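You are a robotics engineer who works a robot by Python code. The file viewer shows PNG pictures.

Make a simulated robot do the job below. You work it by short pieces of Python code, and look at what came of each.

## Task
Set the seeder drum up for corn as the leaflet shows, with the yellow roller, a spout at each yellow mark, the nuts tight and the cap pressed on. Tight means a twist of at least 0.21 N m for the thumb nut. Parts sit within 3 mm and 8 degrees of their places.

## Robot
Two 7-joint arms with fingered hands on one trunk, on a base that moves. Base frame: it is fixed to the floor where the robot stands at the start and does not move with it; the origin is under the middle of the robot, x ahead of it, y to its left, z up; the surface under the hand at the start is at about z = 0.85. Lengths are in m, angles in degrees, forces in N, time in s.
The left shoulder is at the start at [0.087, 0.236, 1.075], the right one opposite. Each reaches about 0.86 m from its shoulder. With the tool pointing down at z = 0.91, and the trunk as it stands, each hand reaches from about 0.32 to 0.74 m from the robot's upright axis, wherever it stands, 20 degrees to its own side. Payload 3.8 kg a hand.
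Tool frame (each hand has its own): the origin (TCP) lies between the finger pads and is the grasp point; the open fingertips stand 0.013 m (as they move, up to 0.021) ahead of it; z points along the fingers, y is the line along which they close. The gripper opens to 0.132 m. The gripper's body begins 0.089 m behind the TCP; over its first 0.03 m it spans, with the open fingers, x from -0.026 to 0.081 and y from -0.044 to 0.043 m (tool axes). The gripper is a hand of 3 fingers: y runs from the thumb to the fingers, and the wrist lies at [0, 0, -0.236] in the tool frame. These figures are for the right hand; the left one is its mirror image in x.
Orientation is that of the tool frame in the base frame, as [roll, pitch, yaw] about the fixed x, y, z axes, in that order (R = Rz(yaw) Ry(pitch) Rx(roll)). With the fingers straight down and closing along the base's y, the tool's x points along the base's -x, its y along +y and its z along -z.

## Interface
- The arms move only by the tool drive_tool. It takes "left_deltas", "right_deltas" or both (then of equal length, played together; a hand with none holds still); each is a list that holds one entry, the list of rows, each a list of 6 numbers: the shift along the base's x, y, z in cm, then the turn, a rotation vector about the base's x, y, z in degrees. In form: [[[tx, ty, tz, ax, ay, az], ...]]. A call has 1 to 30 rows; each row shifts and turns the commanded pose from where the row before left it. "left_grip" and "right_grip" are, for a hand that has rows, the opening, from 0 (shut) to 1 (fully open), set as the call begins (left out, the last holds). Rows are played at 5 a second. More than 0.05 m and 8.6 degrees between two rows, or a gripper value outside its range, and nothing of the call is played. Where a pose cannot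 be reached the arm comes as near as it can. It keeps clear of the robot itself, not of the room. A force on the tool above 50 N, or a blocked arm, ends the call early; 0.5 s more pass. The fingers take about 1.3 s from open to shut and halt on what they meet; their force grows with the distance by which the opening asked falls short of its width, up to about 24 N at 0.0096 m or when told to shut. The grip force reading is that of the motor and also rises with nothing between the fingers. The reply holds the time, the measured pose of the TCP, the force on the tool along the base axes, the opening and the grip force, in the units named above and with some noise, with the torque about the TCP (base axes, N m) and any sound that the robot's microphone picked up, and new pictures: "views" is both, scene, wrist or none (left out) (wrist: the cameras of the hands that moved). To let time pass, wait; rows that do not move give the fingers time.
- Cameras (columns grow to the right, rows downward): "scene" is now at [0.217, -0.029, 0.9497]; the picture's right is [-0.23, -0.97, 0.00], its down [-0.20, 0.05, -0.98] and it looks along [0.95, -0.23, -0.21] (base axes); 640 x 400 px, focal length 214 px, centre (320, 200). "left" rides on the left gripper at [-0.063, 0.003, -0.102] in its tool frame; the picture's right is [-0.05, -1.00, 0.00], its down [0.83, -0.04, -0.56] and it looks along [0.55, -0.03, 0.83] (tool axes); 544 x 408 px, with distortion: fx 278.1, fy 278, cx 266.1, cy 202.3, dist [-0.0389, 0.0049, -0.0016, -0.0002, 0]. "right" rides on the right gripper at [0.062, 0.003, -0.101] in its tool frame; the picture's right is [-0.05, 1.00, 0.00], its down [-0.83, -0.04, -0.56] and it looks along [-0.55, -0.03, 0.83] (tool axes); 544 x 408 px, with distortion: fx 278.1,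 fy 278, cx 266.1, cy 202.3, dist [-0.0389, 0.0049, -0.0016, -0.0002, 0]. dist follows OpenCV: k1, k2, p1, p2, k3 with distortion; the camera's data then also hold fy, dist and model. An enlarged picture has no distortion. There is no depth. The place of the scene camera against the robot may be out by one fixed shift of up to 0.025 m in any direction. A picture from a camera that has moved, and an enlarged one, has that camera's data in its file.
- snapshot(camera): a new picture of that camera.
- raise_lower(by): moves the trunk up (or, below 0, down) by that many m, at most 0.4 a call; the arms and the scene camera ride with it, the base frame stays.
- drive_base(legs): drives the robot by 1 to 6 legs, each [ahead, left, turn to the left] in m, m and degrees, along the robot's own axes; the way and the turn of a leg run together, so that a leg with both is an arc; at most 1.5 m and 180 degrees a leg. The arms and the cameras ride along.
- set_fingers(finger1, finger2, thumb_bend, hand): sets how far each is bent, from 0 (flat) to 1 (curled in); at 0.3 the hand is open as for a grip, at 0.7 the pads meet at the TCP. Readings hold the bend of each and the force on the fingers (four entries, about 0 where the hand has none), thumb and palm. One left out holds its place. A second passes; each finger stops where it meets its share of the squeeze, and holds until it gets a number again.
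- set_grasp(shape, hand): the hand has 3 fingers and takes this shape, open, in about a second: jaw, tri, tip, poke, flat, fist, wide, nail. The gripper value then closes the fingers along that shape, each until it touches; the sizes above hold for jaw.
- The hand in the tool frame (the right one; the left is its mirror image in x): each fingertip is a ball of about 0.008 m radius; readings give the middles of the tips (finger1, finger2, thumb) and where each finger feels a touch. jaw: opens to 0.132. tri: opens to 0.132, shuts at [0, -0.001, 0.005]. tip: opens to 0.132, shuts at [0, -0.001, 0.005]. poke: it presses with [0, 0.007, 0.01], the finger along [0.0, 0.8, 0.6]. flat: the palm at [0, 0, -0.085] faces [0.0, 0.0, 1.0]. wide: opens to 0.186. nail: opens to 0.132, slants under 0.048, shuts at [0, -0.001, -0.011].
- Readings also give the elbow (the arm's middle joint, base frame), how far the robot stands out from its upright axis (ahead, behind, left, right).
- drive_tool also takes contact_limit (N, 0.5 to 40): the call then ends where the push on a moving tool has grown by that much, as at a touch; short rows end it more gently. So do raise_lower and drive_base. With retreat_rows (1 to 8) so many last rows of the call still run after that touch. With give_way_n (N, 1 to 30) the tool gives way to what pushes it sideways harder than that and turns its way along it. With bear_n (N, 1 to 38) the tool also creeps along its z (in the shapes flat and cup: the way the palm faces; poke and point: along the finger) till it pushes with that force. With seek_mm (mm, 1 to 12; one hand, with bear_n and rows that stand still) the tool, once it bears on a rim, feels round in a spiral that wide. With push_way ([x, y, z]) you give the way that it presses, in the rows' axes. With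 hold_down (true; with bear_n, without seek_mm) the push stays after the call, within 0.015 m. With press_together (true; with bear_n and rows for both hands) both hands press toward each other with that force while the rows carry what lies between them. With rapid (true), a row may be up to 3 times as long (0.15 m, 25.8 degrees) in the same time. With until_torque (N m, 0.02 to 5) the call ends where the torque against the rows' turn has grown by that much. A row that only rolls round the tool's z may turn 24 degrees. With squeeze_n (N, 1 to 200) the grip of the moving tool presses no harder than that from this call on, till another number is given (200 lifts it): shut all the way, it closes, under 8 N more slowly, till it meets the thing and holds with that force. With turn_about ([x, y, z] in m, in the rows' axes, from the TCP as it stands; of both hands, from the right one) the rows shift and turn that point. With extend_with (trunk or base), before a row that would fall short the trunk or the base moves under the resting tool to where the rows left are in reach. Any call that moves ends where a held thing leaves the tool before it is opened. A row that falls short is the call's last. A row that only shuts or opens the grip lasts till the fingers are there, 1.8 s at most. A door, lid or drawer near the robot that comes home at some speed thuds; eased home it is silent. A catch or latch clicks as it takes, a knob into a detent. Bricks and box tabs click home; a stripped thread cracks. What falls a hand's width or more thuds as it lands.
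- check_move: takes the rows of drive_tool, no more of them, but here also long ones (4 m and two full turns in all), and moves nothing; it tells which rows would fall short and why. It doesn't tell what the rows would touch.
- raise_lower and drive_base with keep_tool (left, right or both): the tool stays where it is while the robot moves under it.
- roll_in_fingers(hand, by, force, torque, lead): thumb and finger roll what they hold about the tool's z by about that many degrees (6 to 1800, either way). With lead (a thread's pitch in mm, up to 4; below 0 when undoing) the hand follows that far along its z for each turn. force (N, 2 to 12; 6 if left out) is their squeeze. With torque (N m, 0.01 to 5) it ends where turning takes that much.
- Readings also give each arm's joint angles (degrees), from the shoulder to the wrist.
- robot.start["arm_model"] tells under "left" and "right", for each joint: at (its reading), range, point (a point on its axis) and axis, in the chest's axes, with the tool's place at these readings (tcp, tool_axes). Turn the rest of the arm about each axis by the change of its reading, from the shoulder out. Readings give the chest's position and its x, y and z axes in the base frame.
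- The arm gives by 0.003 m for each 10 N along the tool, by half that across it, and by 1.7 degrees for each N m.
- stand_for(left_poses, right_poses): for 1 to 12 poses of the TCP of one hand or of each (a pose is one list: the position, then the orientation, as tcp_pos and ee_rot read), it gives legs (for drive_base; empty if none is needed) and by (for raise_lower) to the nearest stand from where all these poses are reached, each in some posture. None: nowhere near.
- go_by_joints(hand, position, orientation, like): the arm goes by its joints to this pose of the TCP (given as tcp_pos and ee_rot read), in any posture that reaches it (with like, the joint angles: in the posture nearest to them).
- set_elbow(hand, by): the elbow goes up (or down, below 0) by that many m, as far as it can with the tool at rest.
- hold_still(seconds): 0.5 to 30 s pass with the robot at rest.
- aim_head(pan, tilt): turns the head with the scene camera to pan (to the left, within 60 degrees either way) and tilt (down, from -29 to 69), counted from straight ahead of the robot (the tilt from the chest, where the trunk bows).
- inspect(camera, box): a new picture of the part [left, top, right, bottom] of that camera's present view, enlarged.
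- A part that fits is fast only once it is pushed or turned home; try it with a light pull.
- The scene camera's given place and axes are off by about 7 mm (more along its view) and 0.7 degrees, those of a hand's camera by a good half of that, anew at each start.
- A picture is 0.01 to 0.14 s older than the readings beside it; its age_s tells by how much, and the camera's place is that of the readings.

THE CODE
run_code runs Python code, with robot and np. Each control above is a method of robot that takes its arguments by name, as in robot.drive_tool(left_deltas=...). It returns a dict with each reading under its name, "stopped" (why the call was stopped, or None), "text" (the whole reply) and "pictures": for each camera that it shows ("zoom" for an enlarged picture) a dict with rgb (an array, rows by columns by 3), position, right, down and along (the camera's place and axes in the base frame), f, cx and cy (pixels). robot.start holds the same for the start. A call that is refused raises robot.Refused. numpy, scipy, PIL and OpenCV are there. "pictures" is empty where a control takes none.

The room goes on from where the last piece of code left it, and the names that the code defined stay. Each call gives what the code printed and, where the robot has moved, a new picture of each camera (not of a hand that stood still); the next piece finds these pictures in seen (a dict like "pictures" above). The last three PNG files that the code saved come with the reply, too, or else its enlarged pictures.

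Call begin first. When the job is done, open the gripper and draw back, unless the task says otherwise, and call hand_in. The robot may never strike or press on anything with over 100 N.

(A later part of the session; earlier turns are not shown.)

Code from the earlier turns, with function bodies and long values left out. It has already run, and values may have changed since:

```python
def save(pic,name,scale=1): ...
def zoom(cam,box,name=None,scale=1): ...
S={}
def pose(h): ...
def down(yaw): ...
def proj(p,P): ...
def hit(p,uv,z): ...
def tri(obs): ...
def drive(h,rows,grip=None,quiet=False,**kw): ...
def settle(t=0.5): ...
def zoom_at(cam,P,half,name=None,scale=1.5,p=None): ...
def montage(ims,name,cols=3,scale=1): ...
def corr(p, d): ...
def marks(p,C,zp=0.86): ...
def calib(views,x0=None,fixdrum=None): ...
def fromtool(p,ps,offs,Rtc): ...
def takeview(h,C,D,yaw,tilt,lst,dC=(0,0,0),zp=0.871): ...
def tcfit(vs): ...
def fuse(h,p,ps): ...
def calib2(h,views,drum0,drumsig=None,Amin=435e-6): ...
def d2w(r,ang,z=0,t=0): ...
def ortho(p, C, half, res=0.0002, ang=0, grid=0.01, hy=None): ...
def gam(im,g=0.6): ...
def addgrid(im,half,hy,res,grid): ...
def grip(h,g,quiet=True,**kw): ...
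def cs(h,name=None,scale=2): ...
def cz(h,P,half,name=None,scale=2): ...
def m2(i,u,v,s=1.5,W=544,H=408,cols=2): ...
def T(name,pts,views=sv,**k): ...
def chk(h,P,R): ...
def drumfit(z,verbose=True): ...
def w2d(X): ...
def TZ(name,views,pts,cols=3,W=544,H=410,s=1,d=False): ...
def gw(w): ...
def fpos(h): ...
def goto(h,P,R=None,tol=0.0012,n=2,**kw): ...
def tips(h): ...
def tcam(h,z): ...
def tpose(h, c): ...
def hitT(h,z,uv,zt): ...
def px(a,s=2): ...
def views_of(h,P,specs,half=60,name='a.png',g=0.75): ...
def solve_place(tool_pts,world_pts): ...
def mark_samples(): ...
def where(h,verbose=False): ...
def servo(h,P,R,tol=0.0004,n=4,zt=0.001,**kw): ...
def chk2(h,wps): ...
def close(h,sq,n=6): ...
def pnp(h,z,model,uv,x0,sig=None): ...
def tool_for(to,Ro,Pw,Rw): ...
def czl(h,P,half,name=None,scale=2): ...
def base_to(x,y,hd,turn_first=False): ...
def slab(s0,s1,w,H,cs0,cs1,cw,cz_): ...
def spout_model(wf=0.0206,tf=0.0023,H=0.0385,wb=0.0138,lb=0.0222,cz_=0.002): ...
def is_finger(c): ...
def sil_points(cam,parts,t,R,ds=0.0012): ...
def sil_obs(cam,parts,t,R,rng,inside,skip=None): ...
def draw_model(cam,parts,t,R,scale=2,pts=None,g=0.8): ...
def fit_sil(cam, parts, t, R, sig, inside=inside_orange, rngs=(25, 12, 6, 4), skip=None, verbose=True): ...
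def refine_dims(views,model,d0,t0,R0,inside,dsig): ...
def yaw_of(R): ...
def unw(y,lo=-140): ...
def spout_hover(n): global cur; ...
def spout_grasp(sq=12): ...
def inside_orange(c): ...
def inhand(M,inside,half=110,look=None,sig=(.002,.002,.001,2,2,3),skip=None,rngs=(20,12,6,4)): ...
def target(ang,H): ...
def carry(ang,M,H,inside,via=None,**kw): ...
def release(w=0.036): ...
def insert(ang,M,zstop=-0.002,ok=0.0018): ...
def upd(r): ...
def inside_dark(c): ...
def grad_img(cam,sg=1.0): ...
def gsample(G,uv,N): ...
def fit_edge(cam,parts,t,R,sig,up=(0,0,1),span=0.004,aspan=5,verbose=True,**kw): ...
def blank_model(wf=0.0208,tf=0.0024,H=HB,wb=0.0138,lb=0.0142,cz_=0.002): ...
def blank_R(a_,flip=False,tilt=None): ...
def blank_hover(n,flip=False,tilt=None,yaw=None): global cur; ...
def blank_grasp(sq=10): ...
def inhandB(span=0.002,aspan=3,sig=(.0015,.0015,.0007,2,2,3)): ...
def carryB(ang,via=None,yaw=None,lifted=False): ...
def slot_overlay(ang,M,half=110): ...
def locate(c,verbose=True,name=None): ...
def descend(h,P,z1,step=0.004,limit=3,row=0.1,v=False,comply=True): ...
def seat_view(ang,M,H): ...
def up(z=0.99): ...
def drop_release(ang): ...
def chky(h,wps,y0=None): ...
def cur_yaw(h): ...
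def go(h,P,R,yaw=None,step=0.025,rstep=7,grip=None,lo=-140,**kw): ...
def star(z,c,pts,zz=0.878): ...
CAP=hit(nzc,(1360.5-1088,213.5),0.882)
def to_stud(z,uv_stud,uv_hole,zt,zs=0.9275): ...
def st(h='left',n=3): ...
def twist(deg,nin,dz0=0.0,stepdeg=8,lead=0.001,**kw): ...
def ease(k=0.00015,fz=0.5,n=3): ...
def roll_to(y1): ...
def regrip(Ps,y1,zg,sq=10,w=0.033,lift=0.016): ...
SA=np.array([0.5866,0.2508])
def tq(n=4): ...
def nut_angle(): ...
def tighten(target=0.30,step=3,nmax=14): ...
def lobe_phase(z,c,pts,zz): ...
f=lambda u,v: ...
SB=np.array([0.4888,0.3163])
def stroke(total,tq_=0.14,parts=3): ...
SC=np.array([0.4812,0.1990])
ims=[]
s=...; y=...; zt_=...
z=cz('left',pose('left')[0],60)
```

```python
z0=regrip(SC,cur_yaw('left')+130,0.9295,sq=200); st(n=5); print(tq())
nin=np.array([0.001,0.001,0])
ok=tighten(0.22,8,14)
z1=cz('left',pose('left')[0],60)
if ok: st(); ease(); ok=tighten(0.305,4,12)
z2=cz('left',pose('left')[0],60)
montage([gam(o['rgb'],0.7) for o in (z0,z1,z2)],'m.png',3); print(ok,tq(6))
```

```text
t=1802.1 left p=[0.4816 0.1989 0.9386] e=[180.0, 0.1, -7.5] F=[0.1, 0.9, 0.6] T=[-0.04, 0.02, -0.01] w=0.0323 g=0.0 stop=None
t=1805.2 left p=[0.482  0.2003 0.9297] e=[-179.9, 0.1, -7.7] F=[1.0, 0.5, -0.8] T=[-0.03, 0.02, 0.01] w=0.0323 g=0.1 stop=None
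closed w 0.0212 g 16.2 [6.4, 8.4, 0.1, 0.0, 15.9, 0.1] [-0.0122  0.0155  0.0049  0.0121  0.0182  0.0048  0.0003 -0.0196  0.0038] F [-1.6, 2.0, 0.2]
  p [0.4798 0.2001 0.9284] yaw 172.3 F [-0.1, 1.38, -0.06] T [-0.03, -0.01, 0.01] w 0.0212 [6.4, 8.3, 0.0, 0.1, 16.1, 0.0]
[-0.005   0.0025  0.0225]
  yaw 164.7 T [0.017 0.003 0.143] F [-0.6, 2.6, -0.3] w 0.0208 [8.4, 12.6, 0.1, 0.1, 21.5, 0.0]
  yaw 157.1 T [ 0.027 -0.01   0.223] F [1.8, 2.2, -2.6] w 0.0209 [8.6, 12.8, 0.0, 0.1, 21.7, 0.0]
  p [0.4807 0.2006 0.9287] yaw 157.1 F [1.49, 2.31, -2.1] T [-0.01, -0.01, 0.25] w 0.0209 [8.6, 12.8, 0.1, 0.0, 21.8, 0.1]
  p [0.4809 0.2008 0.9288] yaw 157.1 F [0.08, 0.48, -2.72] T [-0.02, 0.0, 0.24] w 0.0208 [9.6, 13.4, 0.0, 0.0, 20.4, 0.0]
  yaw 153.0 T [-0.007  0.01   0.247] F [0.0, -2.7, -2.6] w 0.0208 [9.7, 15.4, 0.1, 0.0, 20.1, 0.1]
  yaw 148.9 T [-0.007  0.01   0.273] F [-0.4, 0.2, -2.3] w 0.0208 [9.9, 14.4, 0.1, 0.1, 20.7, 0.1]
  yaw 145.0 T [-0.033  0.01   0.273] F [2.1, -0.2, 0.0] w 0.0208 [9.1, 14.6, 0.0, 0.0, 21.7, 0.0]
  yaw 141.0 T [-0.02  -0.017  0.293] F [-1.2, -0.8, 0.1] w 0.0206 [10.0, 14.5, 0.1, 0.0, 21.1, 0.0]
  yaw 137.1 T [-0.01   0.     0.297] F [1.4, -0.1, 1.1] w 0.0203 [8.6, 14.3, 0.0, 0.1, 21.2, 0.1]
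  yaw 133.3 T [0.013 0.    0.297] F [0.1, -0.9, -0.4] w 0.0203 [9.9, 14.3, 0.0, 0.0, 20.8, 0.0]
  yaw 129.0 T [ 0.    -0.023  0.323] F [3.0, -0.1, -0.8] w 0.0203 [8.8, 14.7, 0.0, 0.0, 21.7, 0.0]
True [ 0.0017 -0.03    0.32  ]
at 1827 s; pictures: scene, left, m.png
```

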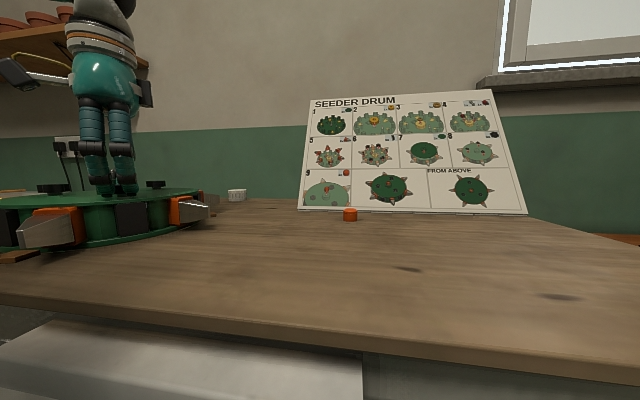

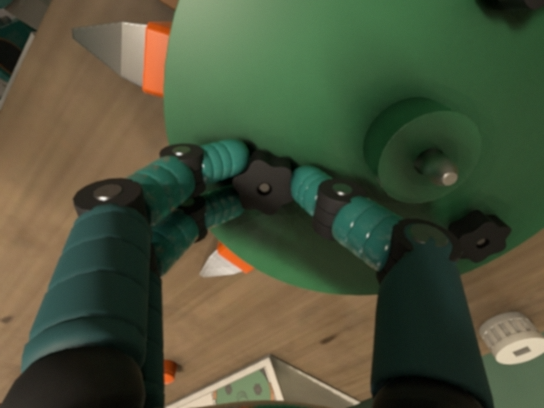

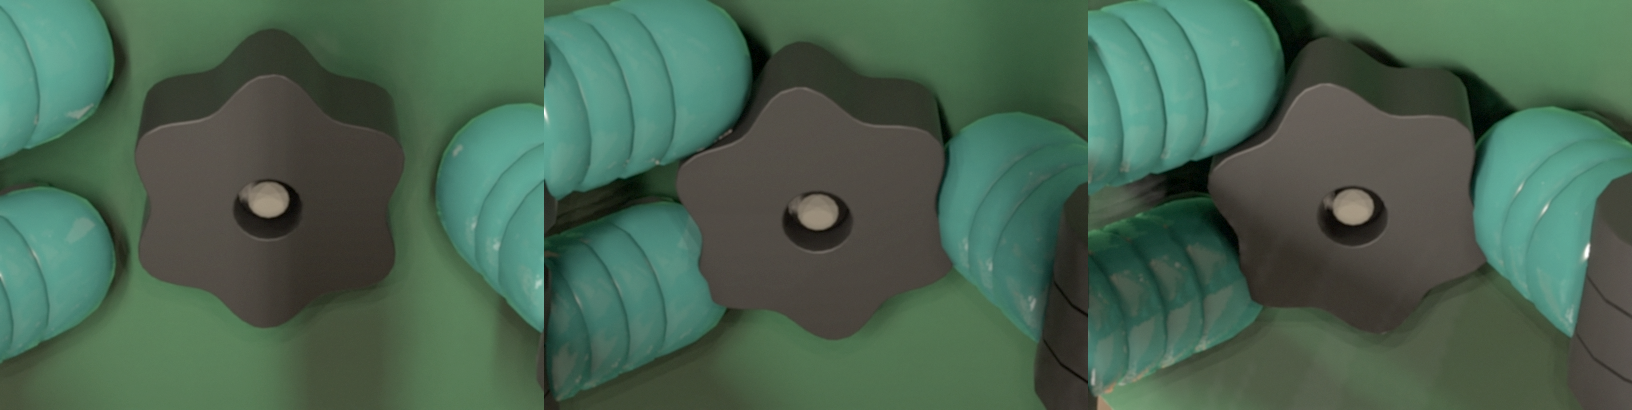

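```python
def letgo(z=0.975):
    grip('left',gw(0.034)); drive('left',[[0]*6],quiet=True)
    r=drive('left',[[0,0,0.4,0,0,0]]*5,quiet=True,contact_limit=4); up(z)
def recheck(Sx,y):
    go('left',[Sx[0],Sx[1],0.975],down(y),yaw=y)
    go('left',[Sx[0],Sx[1],0.945],down(y),yaw=y,step=0.01)
    R=down(y); o=R@np.array([0.0006,0.001,0]); P=np.array([Sx[0]-o[0],Sx[1]-o[1],0.9297])
    goto('left',P+[0,0,0.010],R,tol=0.001); r=goto('left',P,R,tol=0.0008,step=0.004,contact_limit=3)
    za_=cz('left',pose('left')[0],60)
    close('left',200,n=4); print(tq())
    ok=tighten(0.28,3,12)
    grip('left',gw(0.034)); drive('left',[[0]*6]*2,quiet=True)
    zb_=cz('left',pose('left')[0],60)
    return [gam(ortho(q,[Sx[0],Sx[1],0.9293],0.02,res=0.0001,grid=0),0.7) for q in (za_,zb_)]
letgo()
oa=recheck(SA,-37); montage(oa,'m.png',2,1.5)
```

```text
t=1839.6 left p=[0.5865 0.2502 0.9413] e=[-179.9, 0.3, 143.0] F=[-0.2, -0.3, 0.1] T=[0.0, 0.01, 0.0] w=0.0336 g=0.1 stop=None
t=1842.6 left p=[0.5879 0.2489 0.9296] e=[-179.6, -0.2, 143.1] F=[-0.1, -0.8, 0.2] T=[0.01, -0.03, 0.0] w=0.0336 g=0.0 stop=None
closed w 0.0206 g 24.2 [9.5, 12.1, 0.1, 0.0, 23.5, 0.0] [-0.012   0.0172  0.0048  0.0115  0.0191  0.0044 -0.0014 -0.0183  0.0039] F [-1.2, -2.4, 0.2]
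[0.0125 0.     0.01  ]
  yaw -39.8 T [0.023 0.013 0.073] F [-2.8, -2.1, -0.9] w 0.0207 [8.8, 12.2, 0.1, 0.1, 23.9, 0.0]
  yaw -42.8 T [0.003 0.003 0.13 ] F [-0.1, -2.9, -0.3] w 0.0204 [9.0, 12.2, 0.0, 0.0, 22.1, 0.0]
  yaw -45.7 T [ 0.017 -0.003  0.233] F [-3.7, -2.7, 0.0] w 0.0204 [8.1, 13.5, 0.0, 0.0, 23.1, 0.1]
  yaw -48.7 T [-0.017  0.02   0.263] F [-3.0, -2.3, 0.4] w 0.0199 [8.7, 13.7, 0.0, 0.1, 23.1, 0.0]
  yaw -51.5 T [-0.003  0.023  0.313] F [-2.9, -3.1, 0.0] w 0.0196 [9.7, 13.3, 0.1, 0.0, 23.8, 0.0]
at 1855 s; pictures: scene, left, m.png
```

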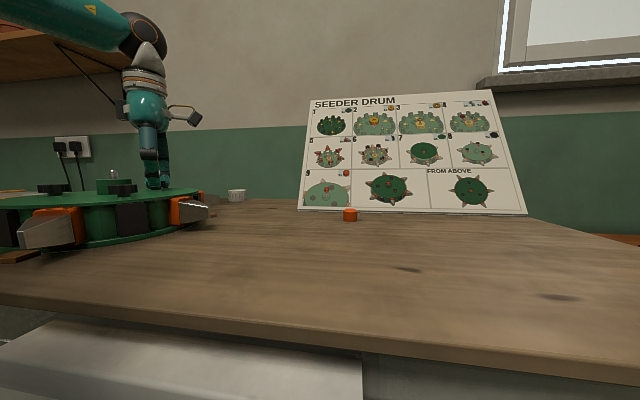

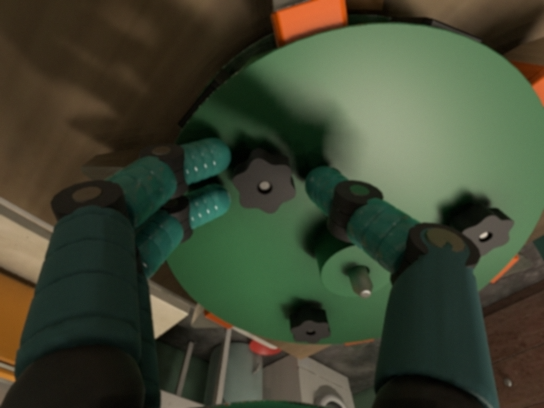

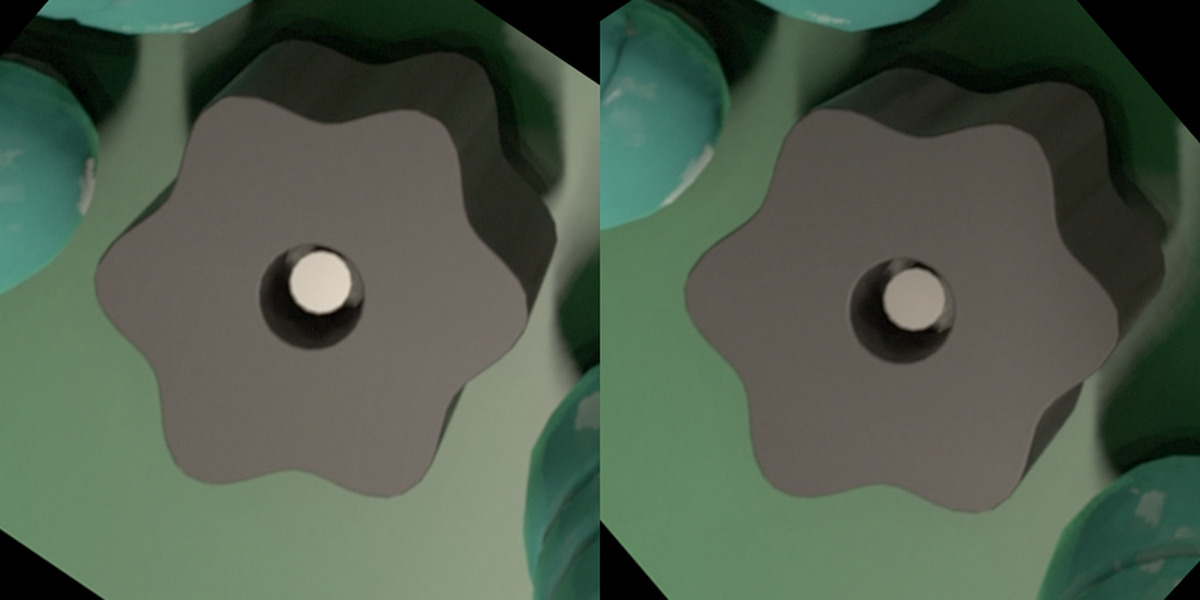

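```python
letgo()
ob=recheck(SB,24); montage(ob,'m.png',2,1.5)
letgo(0.99)
```

```text
t=1864.0 left p=[0.4898 0.315  0.9383] e=[-179.9, -0.2, -155.9] F=[0.1, -0.3, 0.5] T=[-0.03, -0.04, -0.01] w=0.0359 g=0.2 stop=None
t=1867.1 left p=[0.4917 0.3159 0.9294] e=[-179.6, 0.2, -156.0] F=[0.3, -0.3, 0.3] T=[-0.03, 0.02, 0.0] w=0.0359 g=0.0 stop=None
closed w 0.0233 g 16.7 [7.3, 7.7, 0.0, 0.0, 13.4, 0.0] [-0.0122  0.0166  0.0041  0.0116  0.0156  0.0051 -0.0001 -0.0206  0.0019] F [-0.5, 1.2, -0.6]
[-0.005  0.025 -0.025]
  yaw 20.9 T [0.05  0.023 0.057] F [-1.4, 1.5, -2.6] w 0.0225 [10.6, 12.7, 0.0, 0.1, 18.7, 0.0]
  yaw 18.3 T [0.047 0.023 0.143] F [-1.1, 2.5, -2.7] w 0.0223 [9.6, 13.9, 0.1, 0.0, 18.2, 0.1]
  yaw 15.3 T [0.063 0.027 0.19 ] F [-0.3, 2.6, -2.1] w 0.0221 [9.2, 14.0, 0.0, 0.0, 18.2, 0.0]
  yaw 12.7 T [0.027 0.023 0.24 ] F [-1.1, -0.5, -3.2] w 0.022 [8.7, 13.7, 0.0, 0.1, 19.8, 0.0]
  yaw 9.6 T [0.017 0.003 0.293] F [-2.7, 0.1, -3.2] w 0.0219 [9.3, 14.4, 0.1, 0.0, 20.6, 0.0]
at 1883 s; pictures: scene, left, m.png
```

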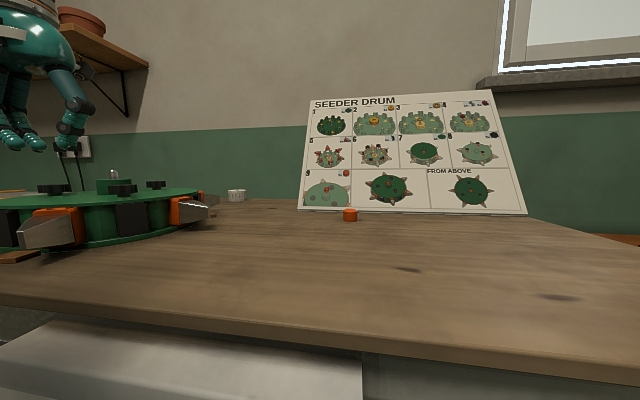

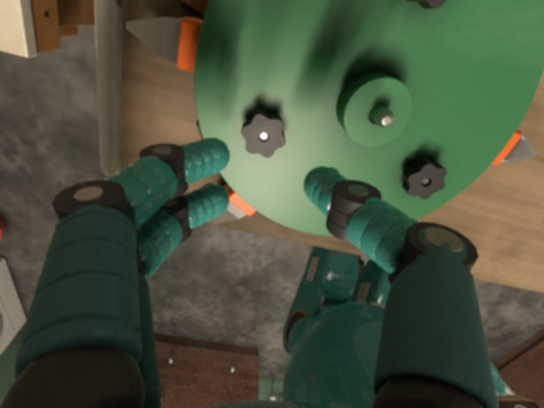

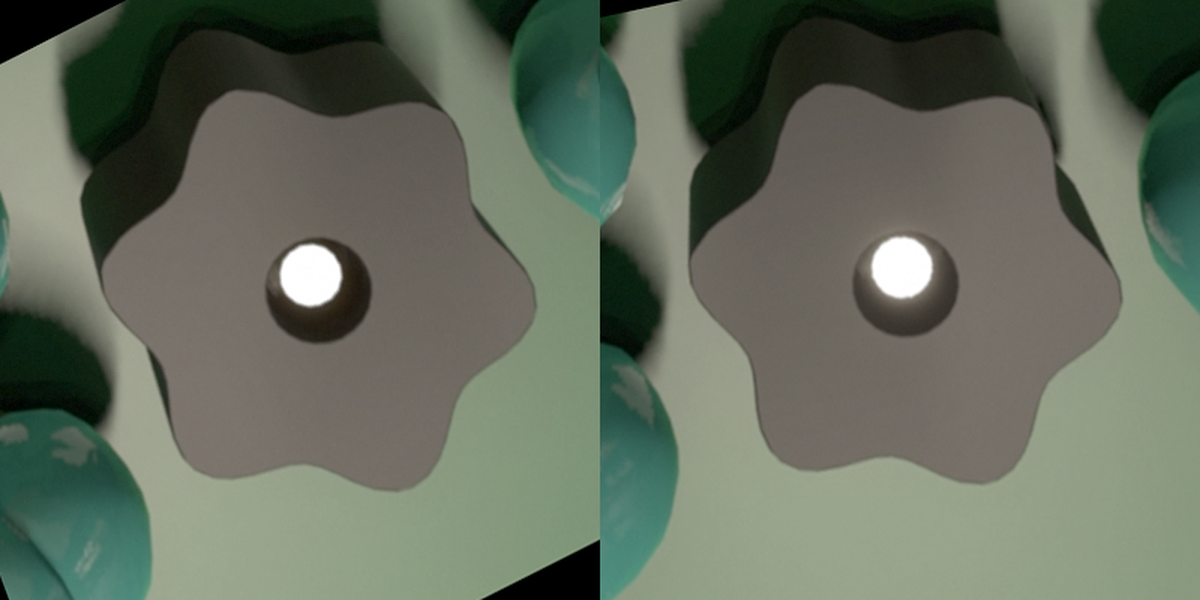

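```python
roll_to(90)
Rn=down(150)
go('left',[0.54,0.0,0.99],Rn,yaw=150)
o=Rn@np.array([0,0.0015,0])
go('left',[CAP[0]-o[0],CAP[1]-o[1],0.93],Rn,yaw=150)
goto('left',[CAP[0]-o[0],CAP[1]-o[1],0.905],Rn,tol=0.001)
z=cz('left',CAP,55,'z.png'); print(proj(z,CAP)*2, S['left_joint angles'])
zs=zoom('scene',[325,190,375,230],'zs.png',2)
```

```text
t=1891.9 left p=[ 0.5898 -0.0997  0.9034] e=[-179.8, -0.4, -30.2] F=[0.3, -0.1, -0.4] T=[-0.02, -0.01, -0.03] w=0.0335 g=0.0 stop=None
[[544.0445 412.823 ]] [102.1, 64.4, -58.2, 100.1, -87.6, 99.6, 143.0]
at 1892 s; pictures: scene, left, z.png, zs.png
```

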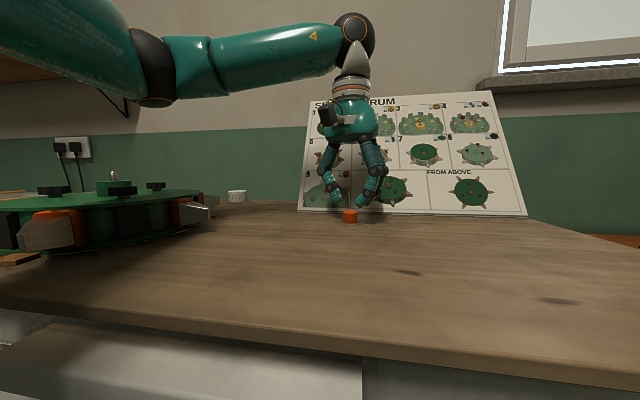

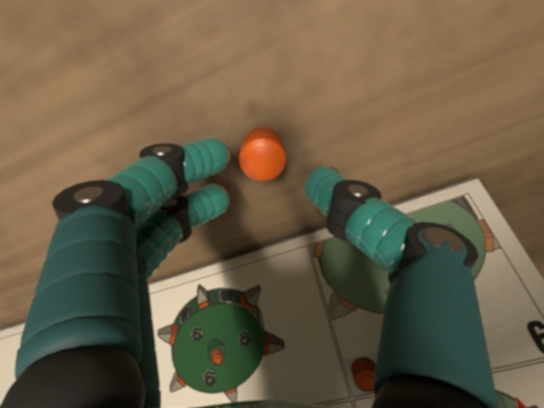

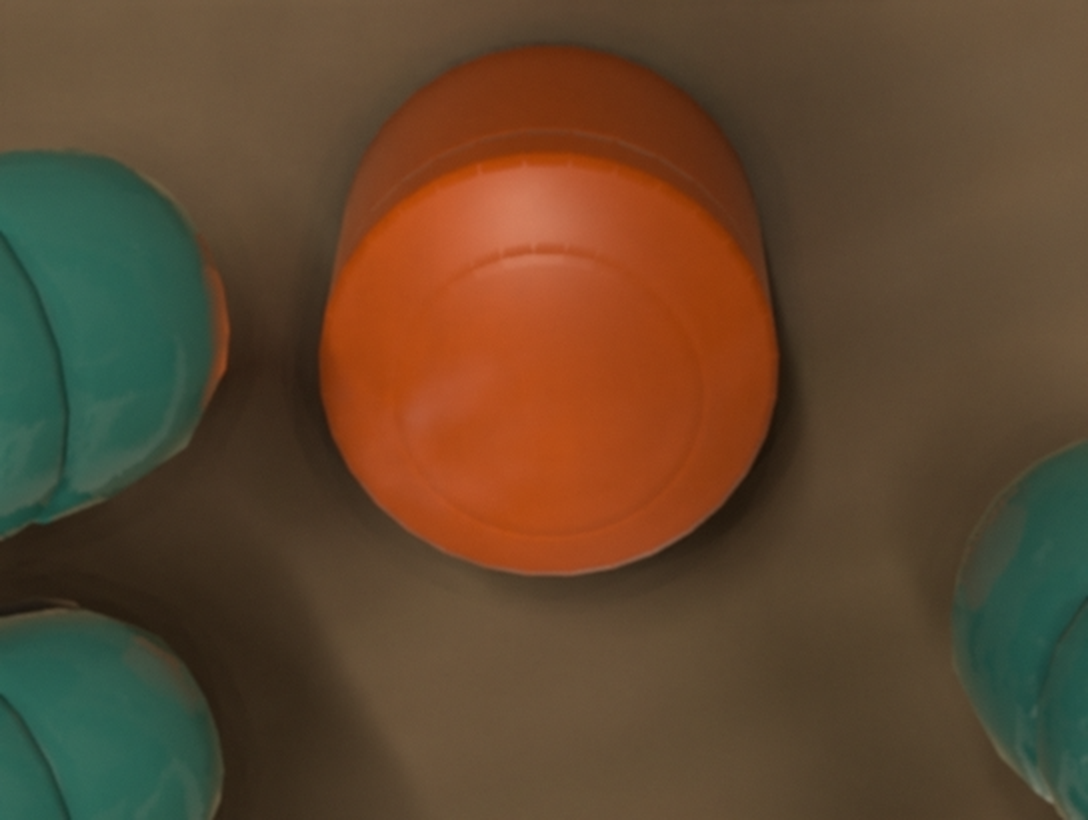

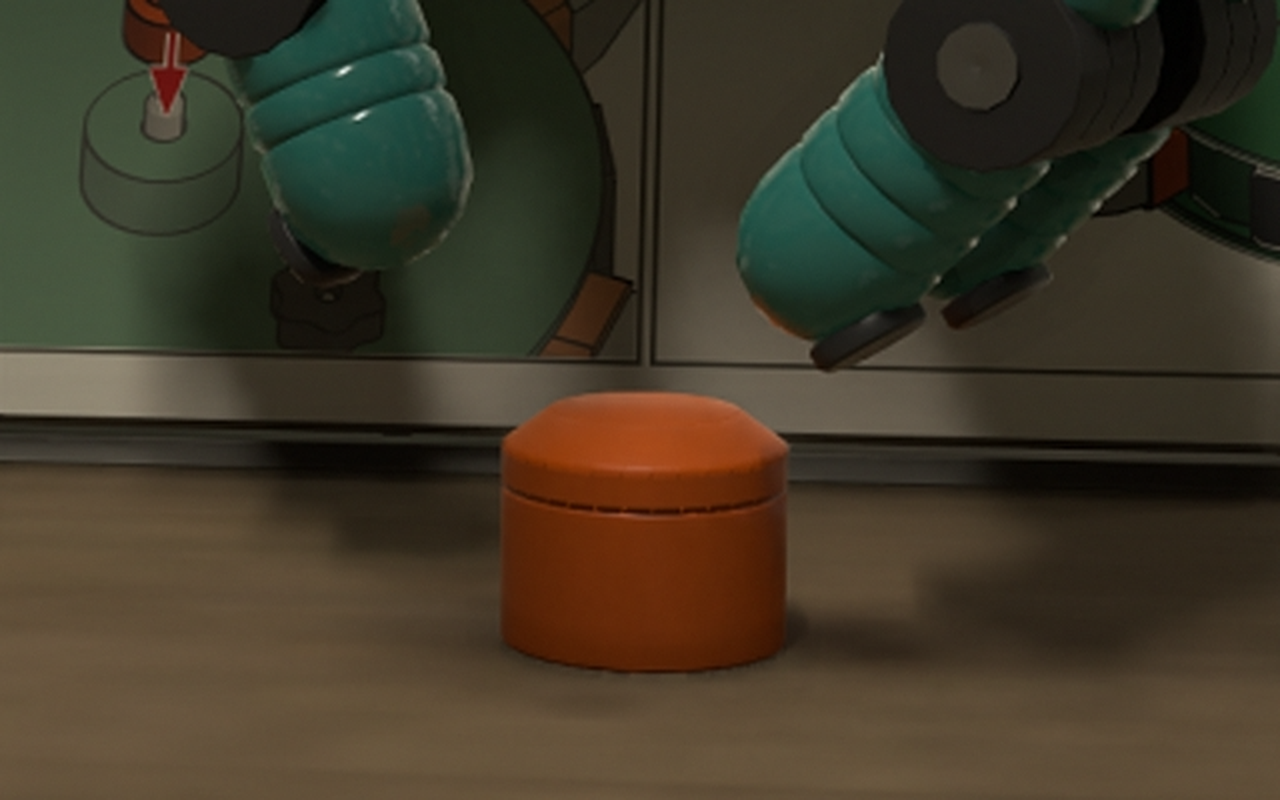

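```python
def circ(z,pts,zz,T=False):
    Q=np.array([(hitT('left',z,px(q),zz) if T else hit(z,px(q),zz))[:2] for q in pts])
    A=np.c_[2*Q,np.ones(len(Q))]; s=np.linalg.lstsq(A,(Q**2).sum(1),rcond=None)[0]; return s[:2],np.sqrt(s[2]+s[:2]@s[:2])
Cc,rr=circ(z,[(320,360),(779,365),(548,152),(548,575)],0.8796); print(Cc,rr)
r=goto('left',[Cc[0]-o[0],Cc[1]-o[1],0.8785],Rn,tol=0.0008,step=0.005,contact_limit=3)
zg=fpos('left')[2]; print(zg)
z=cz('left',CAP,55); print(hitT('left',z,proj(z,[Cc[0],Cc[1],0.8796])[0],zg-0.8796))
save(z,'z.png',2)
```

```text
[ 0.588  -0.1001] 0.011955015184435102
t=1894.8 left p=[ 0.5893 -0.0994  0.8796] e=[179.8, 0.1, -30.1] F=[-0.5, -0.4, -0.3] T=[0.02, -0.01, -0.01] w=0.0335 g=0.2 stop=None
0.8788401623546503
[ 0.0001  0.0017 -0.0008]
at 1895 s; pictures: scene, left, z.png
```

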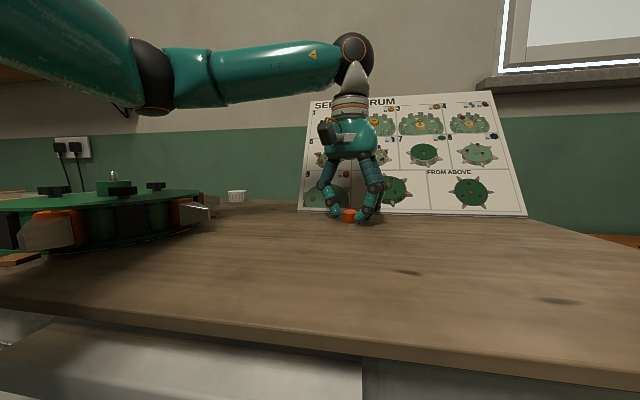

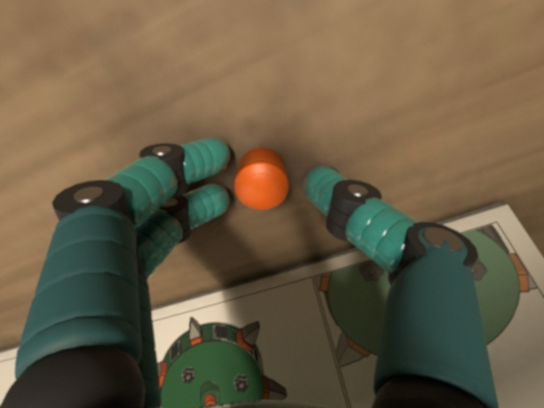

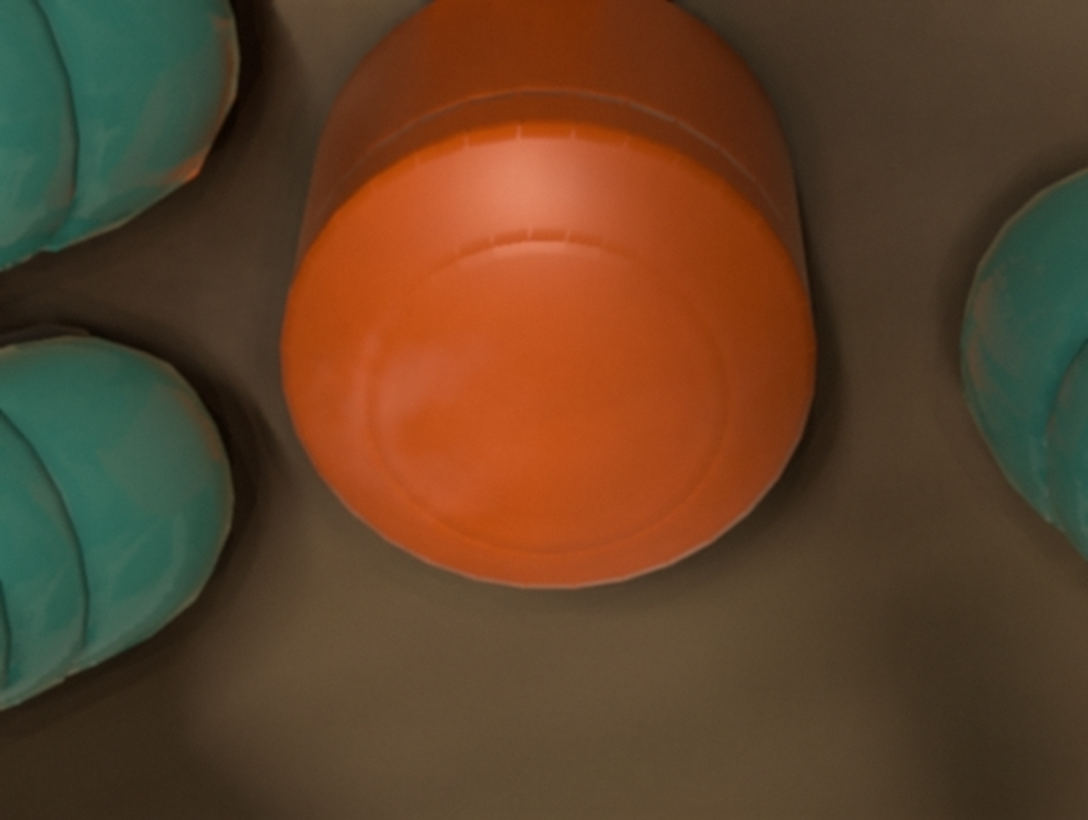

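```python
print(circ(z,[(281,355),(816,360),(545,122),(548,588)],zg-0.8796,T=True))
r=close('left',10)
drive('left',[[0,0,0.5,0,0,0]]*8)
p,R_=pose('left'); z3=cz('left',p+[0,0,-0.004],60,'z.png')
zs=zoom_at('scene',p+[0,0,0.004],30,'zs.png',2)
```

```text
(array([0.0004, 0.0019]), np.float64(0.011994280887759208))
closed w 0.0168 g 10.1 [3.8, 4.2, 0.0, 0.0, 8.1, 0.0] [-0.0118  0.0163  0.0058  0.0122  0.0161  0.0047 -0.0006 -0.0159  0.0044] F [-0.2, -0.6, -0.6]
t=1899.5 left p=[ 0.5897 -0.0995  0.9194] e=[179.8, 0.1, -30.2] F=[0.8, 0.4, 0.2] T=[0.01, 0.0, 0.01] w=0.0168 g=9.6 stop=None
at 1900 s; pictures: scene, left, z.png, zs.png
```

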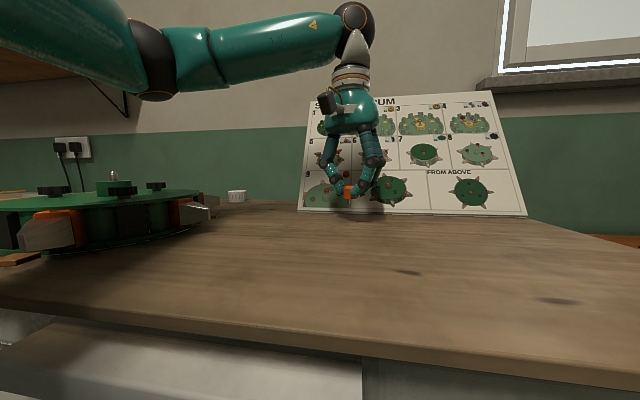

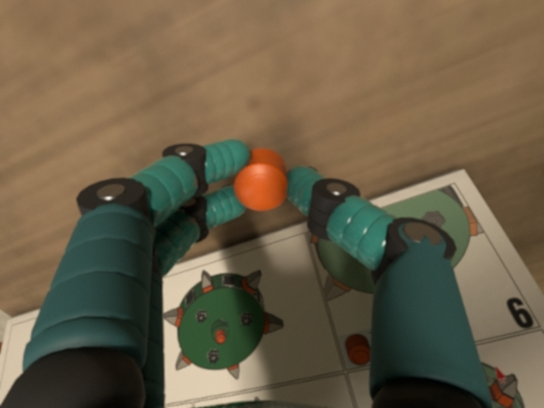

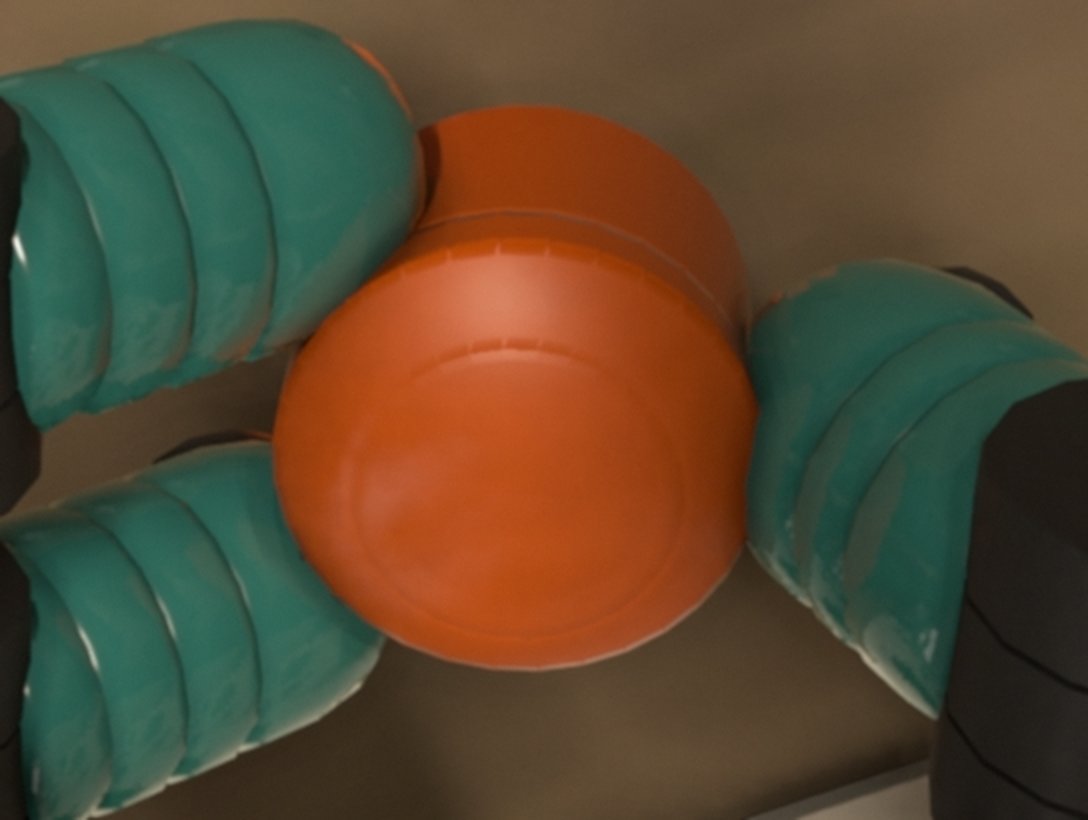

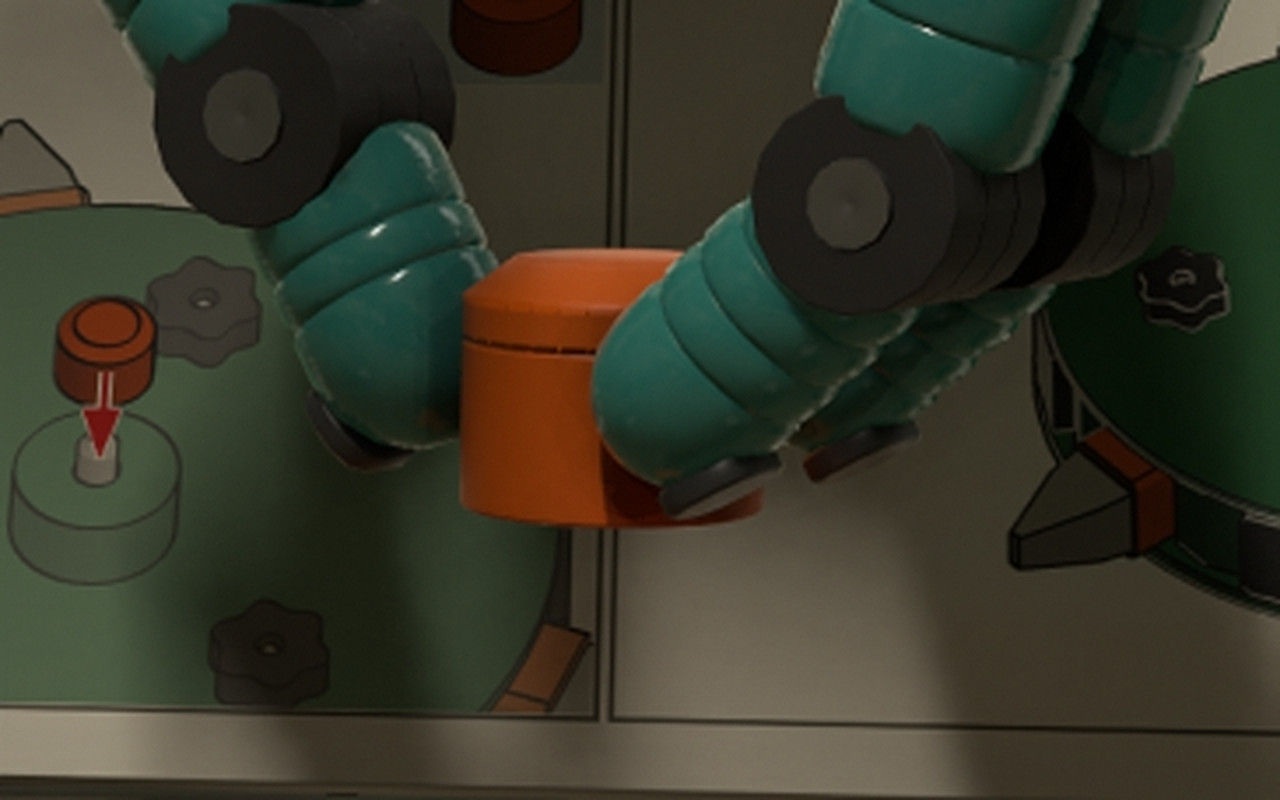

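```python
AX=np.array([0.5189,0.2553,0.949])
up(1.0)
Y0=195
go('left',[0.55,0.08,1.02],down(170),yaw=170)
Rn=down(Y0)
go('left',AX+Rn@[0.02,0,0]+[0,0,0.06],Rn,yaw=Y0)
goto('left',AX+Rn@[0.02,0,0]+[0,0,0.028],Rn,contact_limit=4)
z=cz('left',(AX+pose('left')[0])/2,74,'z.png'); print(proj(z,AX)*2, S['left_joint angles'])
```

```text
t=1908.7 left p=[0.5382 0.259  0.9775] e=[179.9, 0.1, 15.1] F=[-1.0, 0.7, 0.0] T=[-0.01, 0.01, 0.01] w=0.0168 g=10.4 stop=None
[[562.6002 188.3314]] [107.5, 129.2, -73.1, 114.8, -68.0, 93.6, 141.7]
at 1909 s; pictures: scene, left, z.png
```

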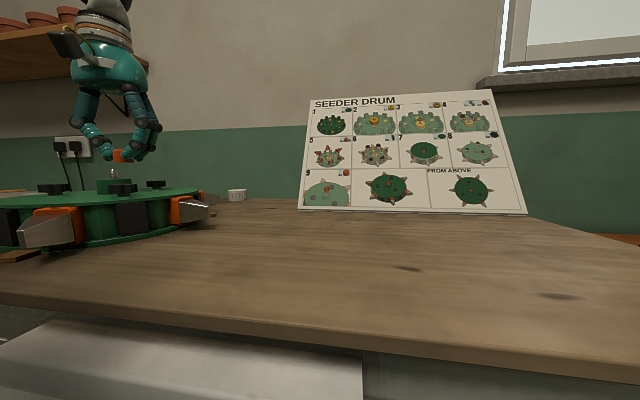

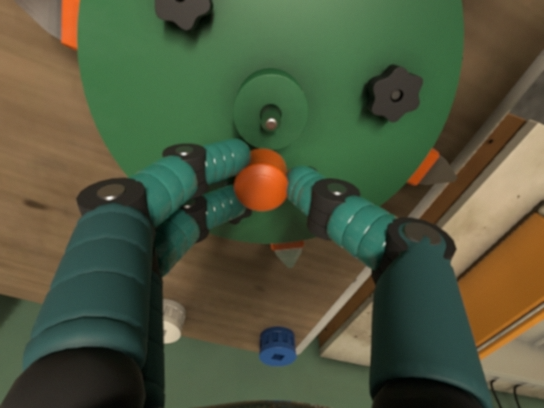

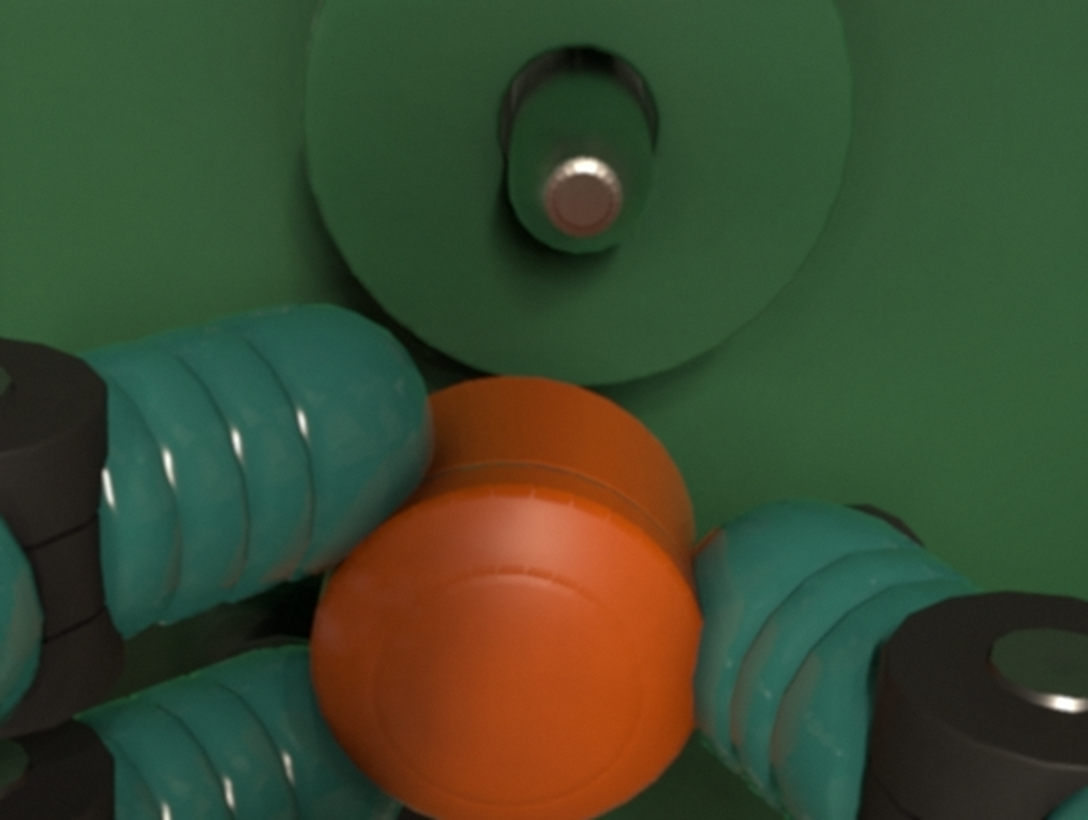

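```python
print(circ(z3,[(273,452),(520,238),(525,670),(745,548),(400,270)],-0.0008,T=True))
cb,rb=circ(z,[(430,396),(520,376),(600,393),(660,442),(690,505)],0.0158,T=True); print(cb,rb)
cs_,rs=circ(z,[(310,650),(510,485),(400,513),(650,548),(690,715),(400,800),(620,803)],-0.0008,T=True); print(cs_,rs)
Pa=hit(z,px((582.5,198)),0.949); print(Pa)
tp,tR=tpose('left',z); cin=np.r_[(cb+cs_)/2,0.0158]
d=Pa-(tp+tR@cin); print(cin,d)
drive('left',[list(np.array([d[0],d[1],0])*100/4)+[0,0,0]]*4+[[0,0,(d[2]+0.004)*100/3,0,0,0]]*3+[[0]*6]*2)
tp=fpos('left'); print('cap now',tp+pose('left')[1]@cin)
zs=zoom('scene',[82,148,146,190],'zs.png',2)
```

```text
(array([0.0009, 0.0019]), np.float64(0.012105656961481526))
[0.0007 0.0016] 0.011724885248286876
[0.001  0.0022] 0.011933365049020879
[0.5191 0.2567 0.949 ]
[0.0009 0.0019 0.0158] [-0.0198 -0.0017 -0.0124]
t=1910.5 left p=[0.5197 0.2565 0.967 ] e=[179.9, 0.1, 15.1] F=[-1.1, 0.6, -0.4] T=[-0.01, 0.01, 0.0] w=0.0168 g=9.9 stop=None
cap now [0.5199 0.2556 0.9514]
at 1911 s; pictures: scene, left, zs.png
```

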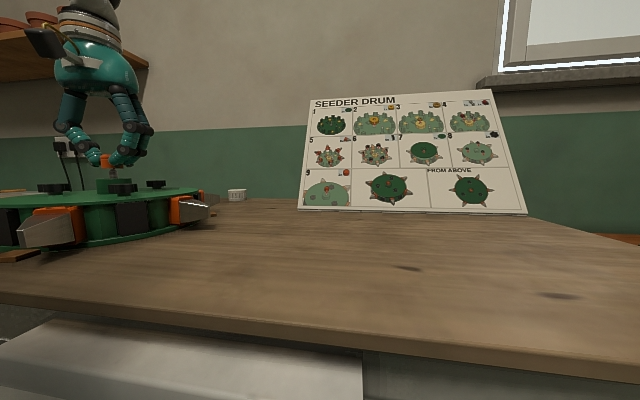

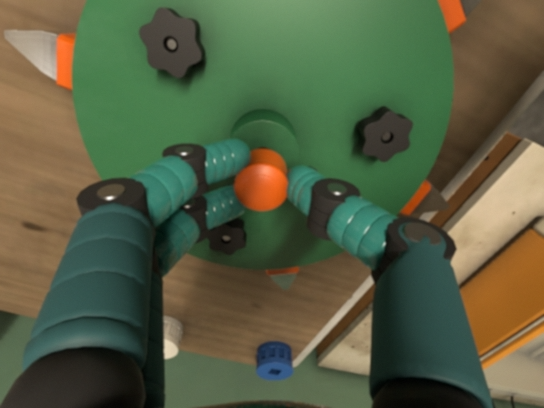

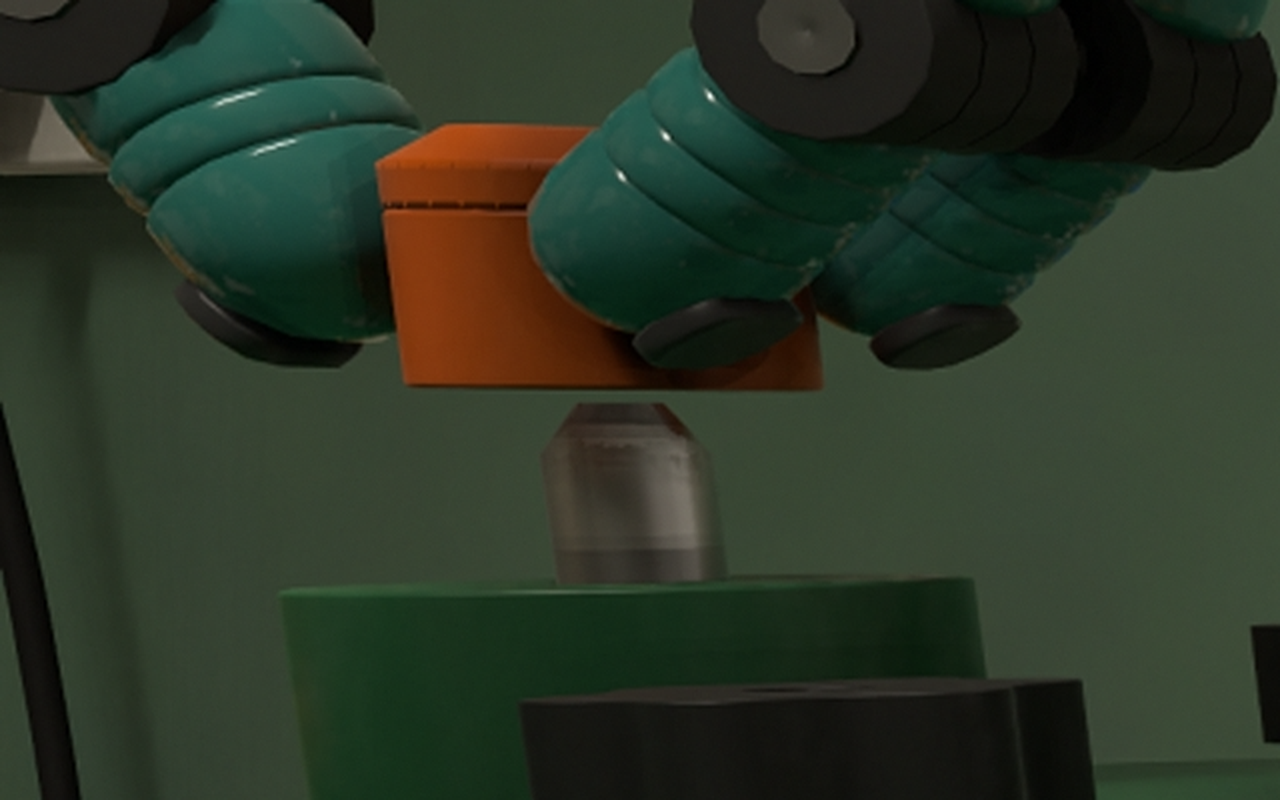

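```python
r=drive('left',[[0,0.03,-0.1,0,0,0]]+[[0,0,-0.1,0,0,0]]*14,contact_limit=3)
st()
zs=zoom('scene',[82,148,146,190],'zs.png',2)
z=cz('left',pose('left')[0],74,'z.png')
```

```text
t=1913.9 left p=[0.5194 0.2566 0.9534] e=[179.9, 0.1, 15.1] F=[-0.1, -0.8, 0.6] T=[0.01, 0.07, -0.02] w=0.0163 g=10.3 stop=None
  p [0.5185 0.2568 0.9534] yaw 195.1 F [-0.19, 0.03, -0.05] T [0.01, -0.05, 0.01] w 0.0163 [5.2, 4.1, 0.1, 0.0, 8.4, 0.1]
at 1915 s; pictures: scene, left, zs.png, z.png
```

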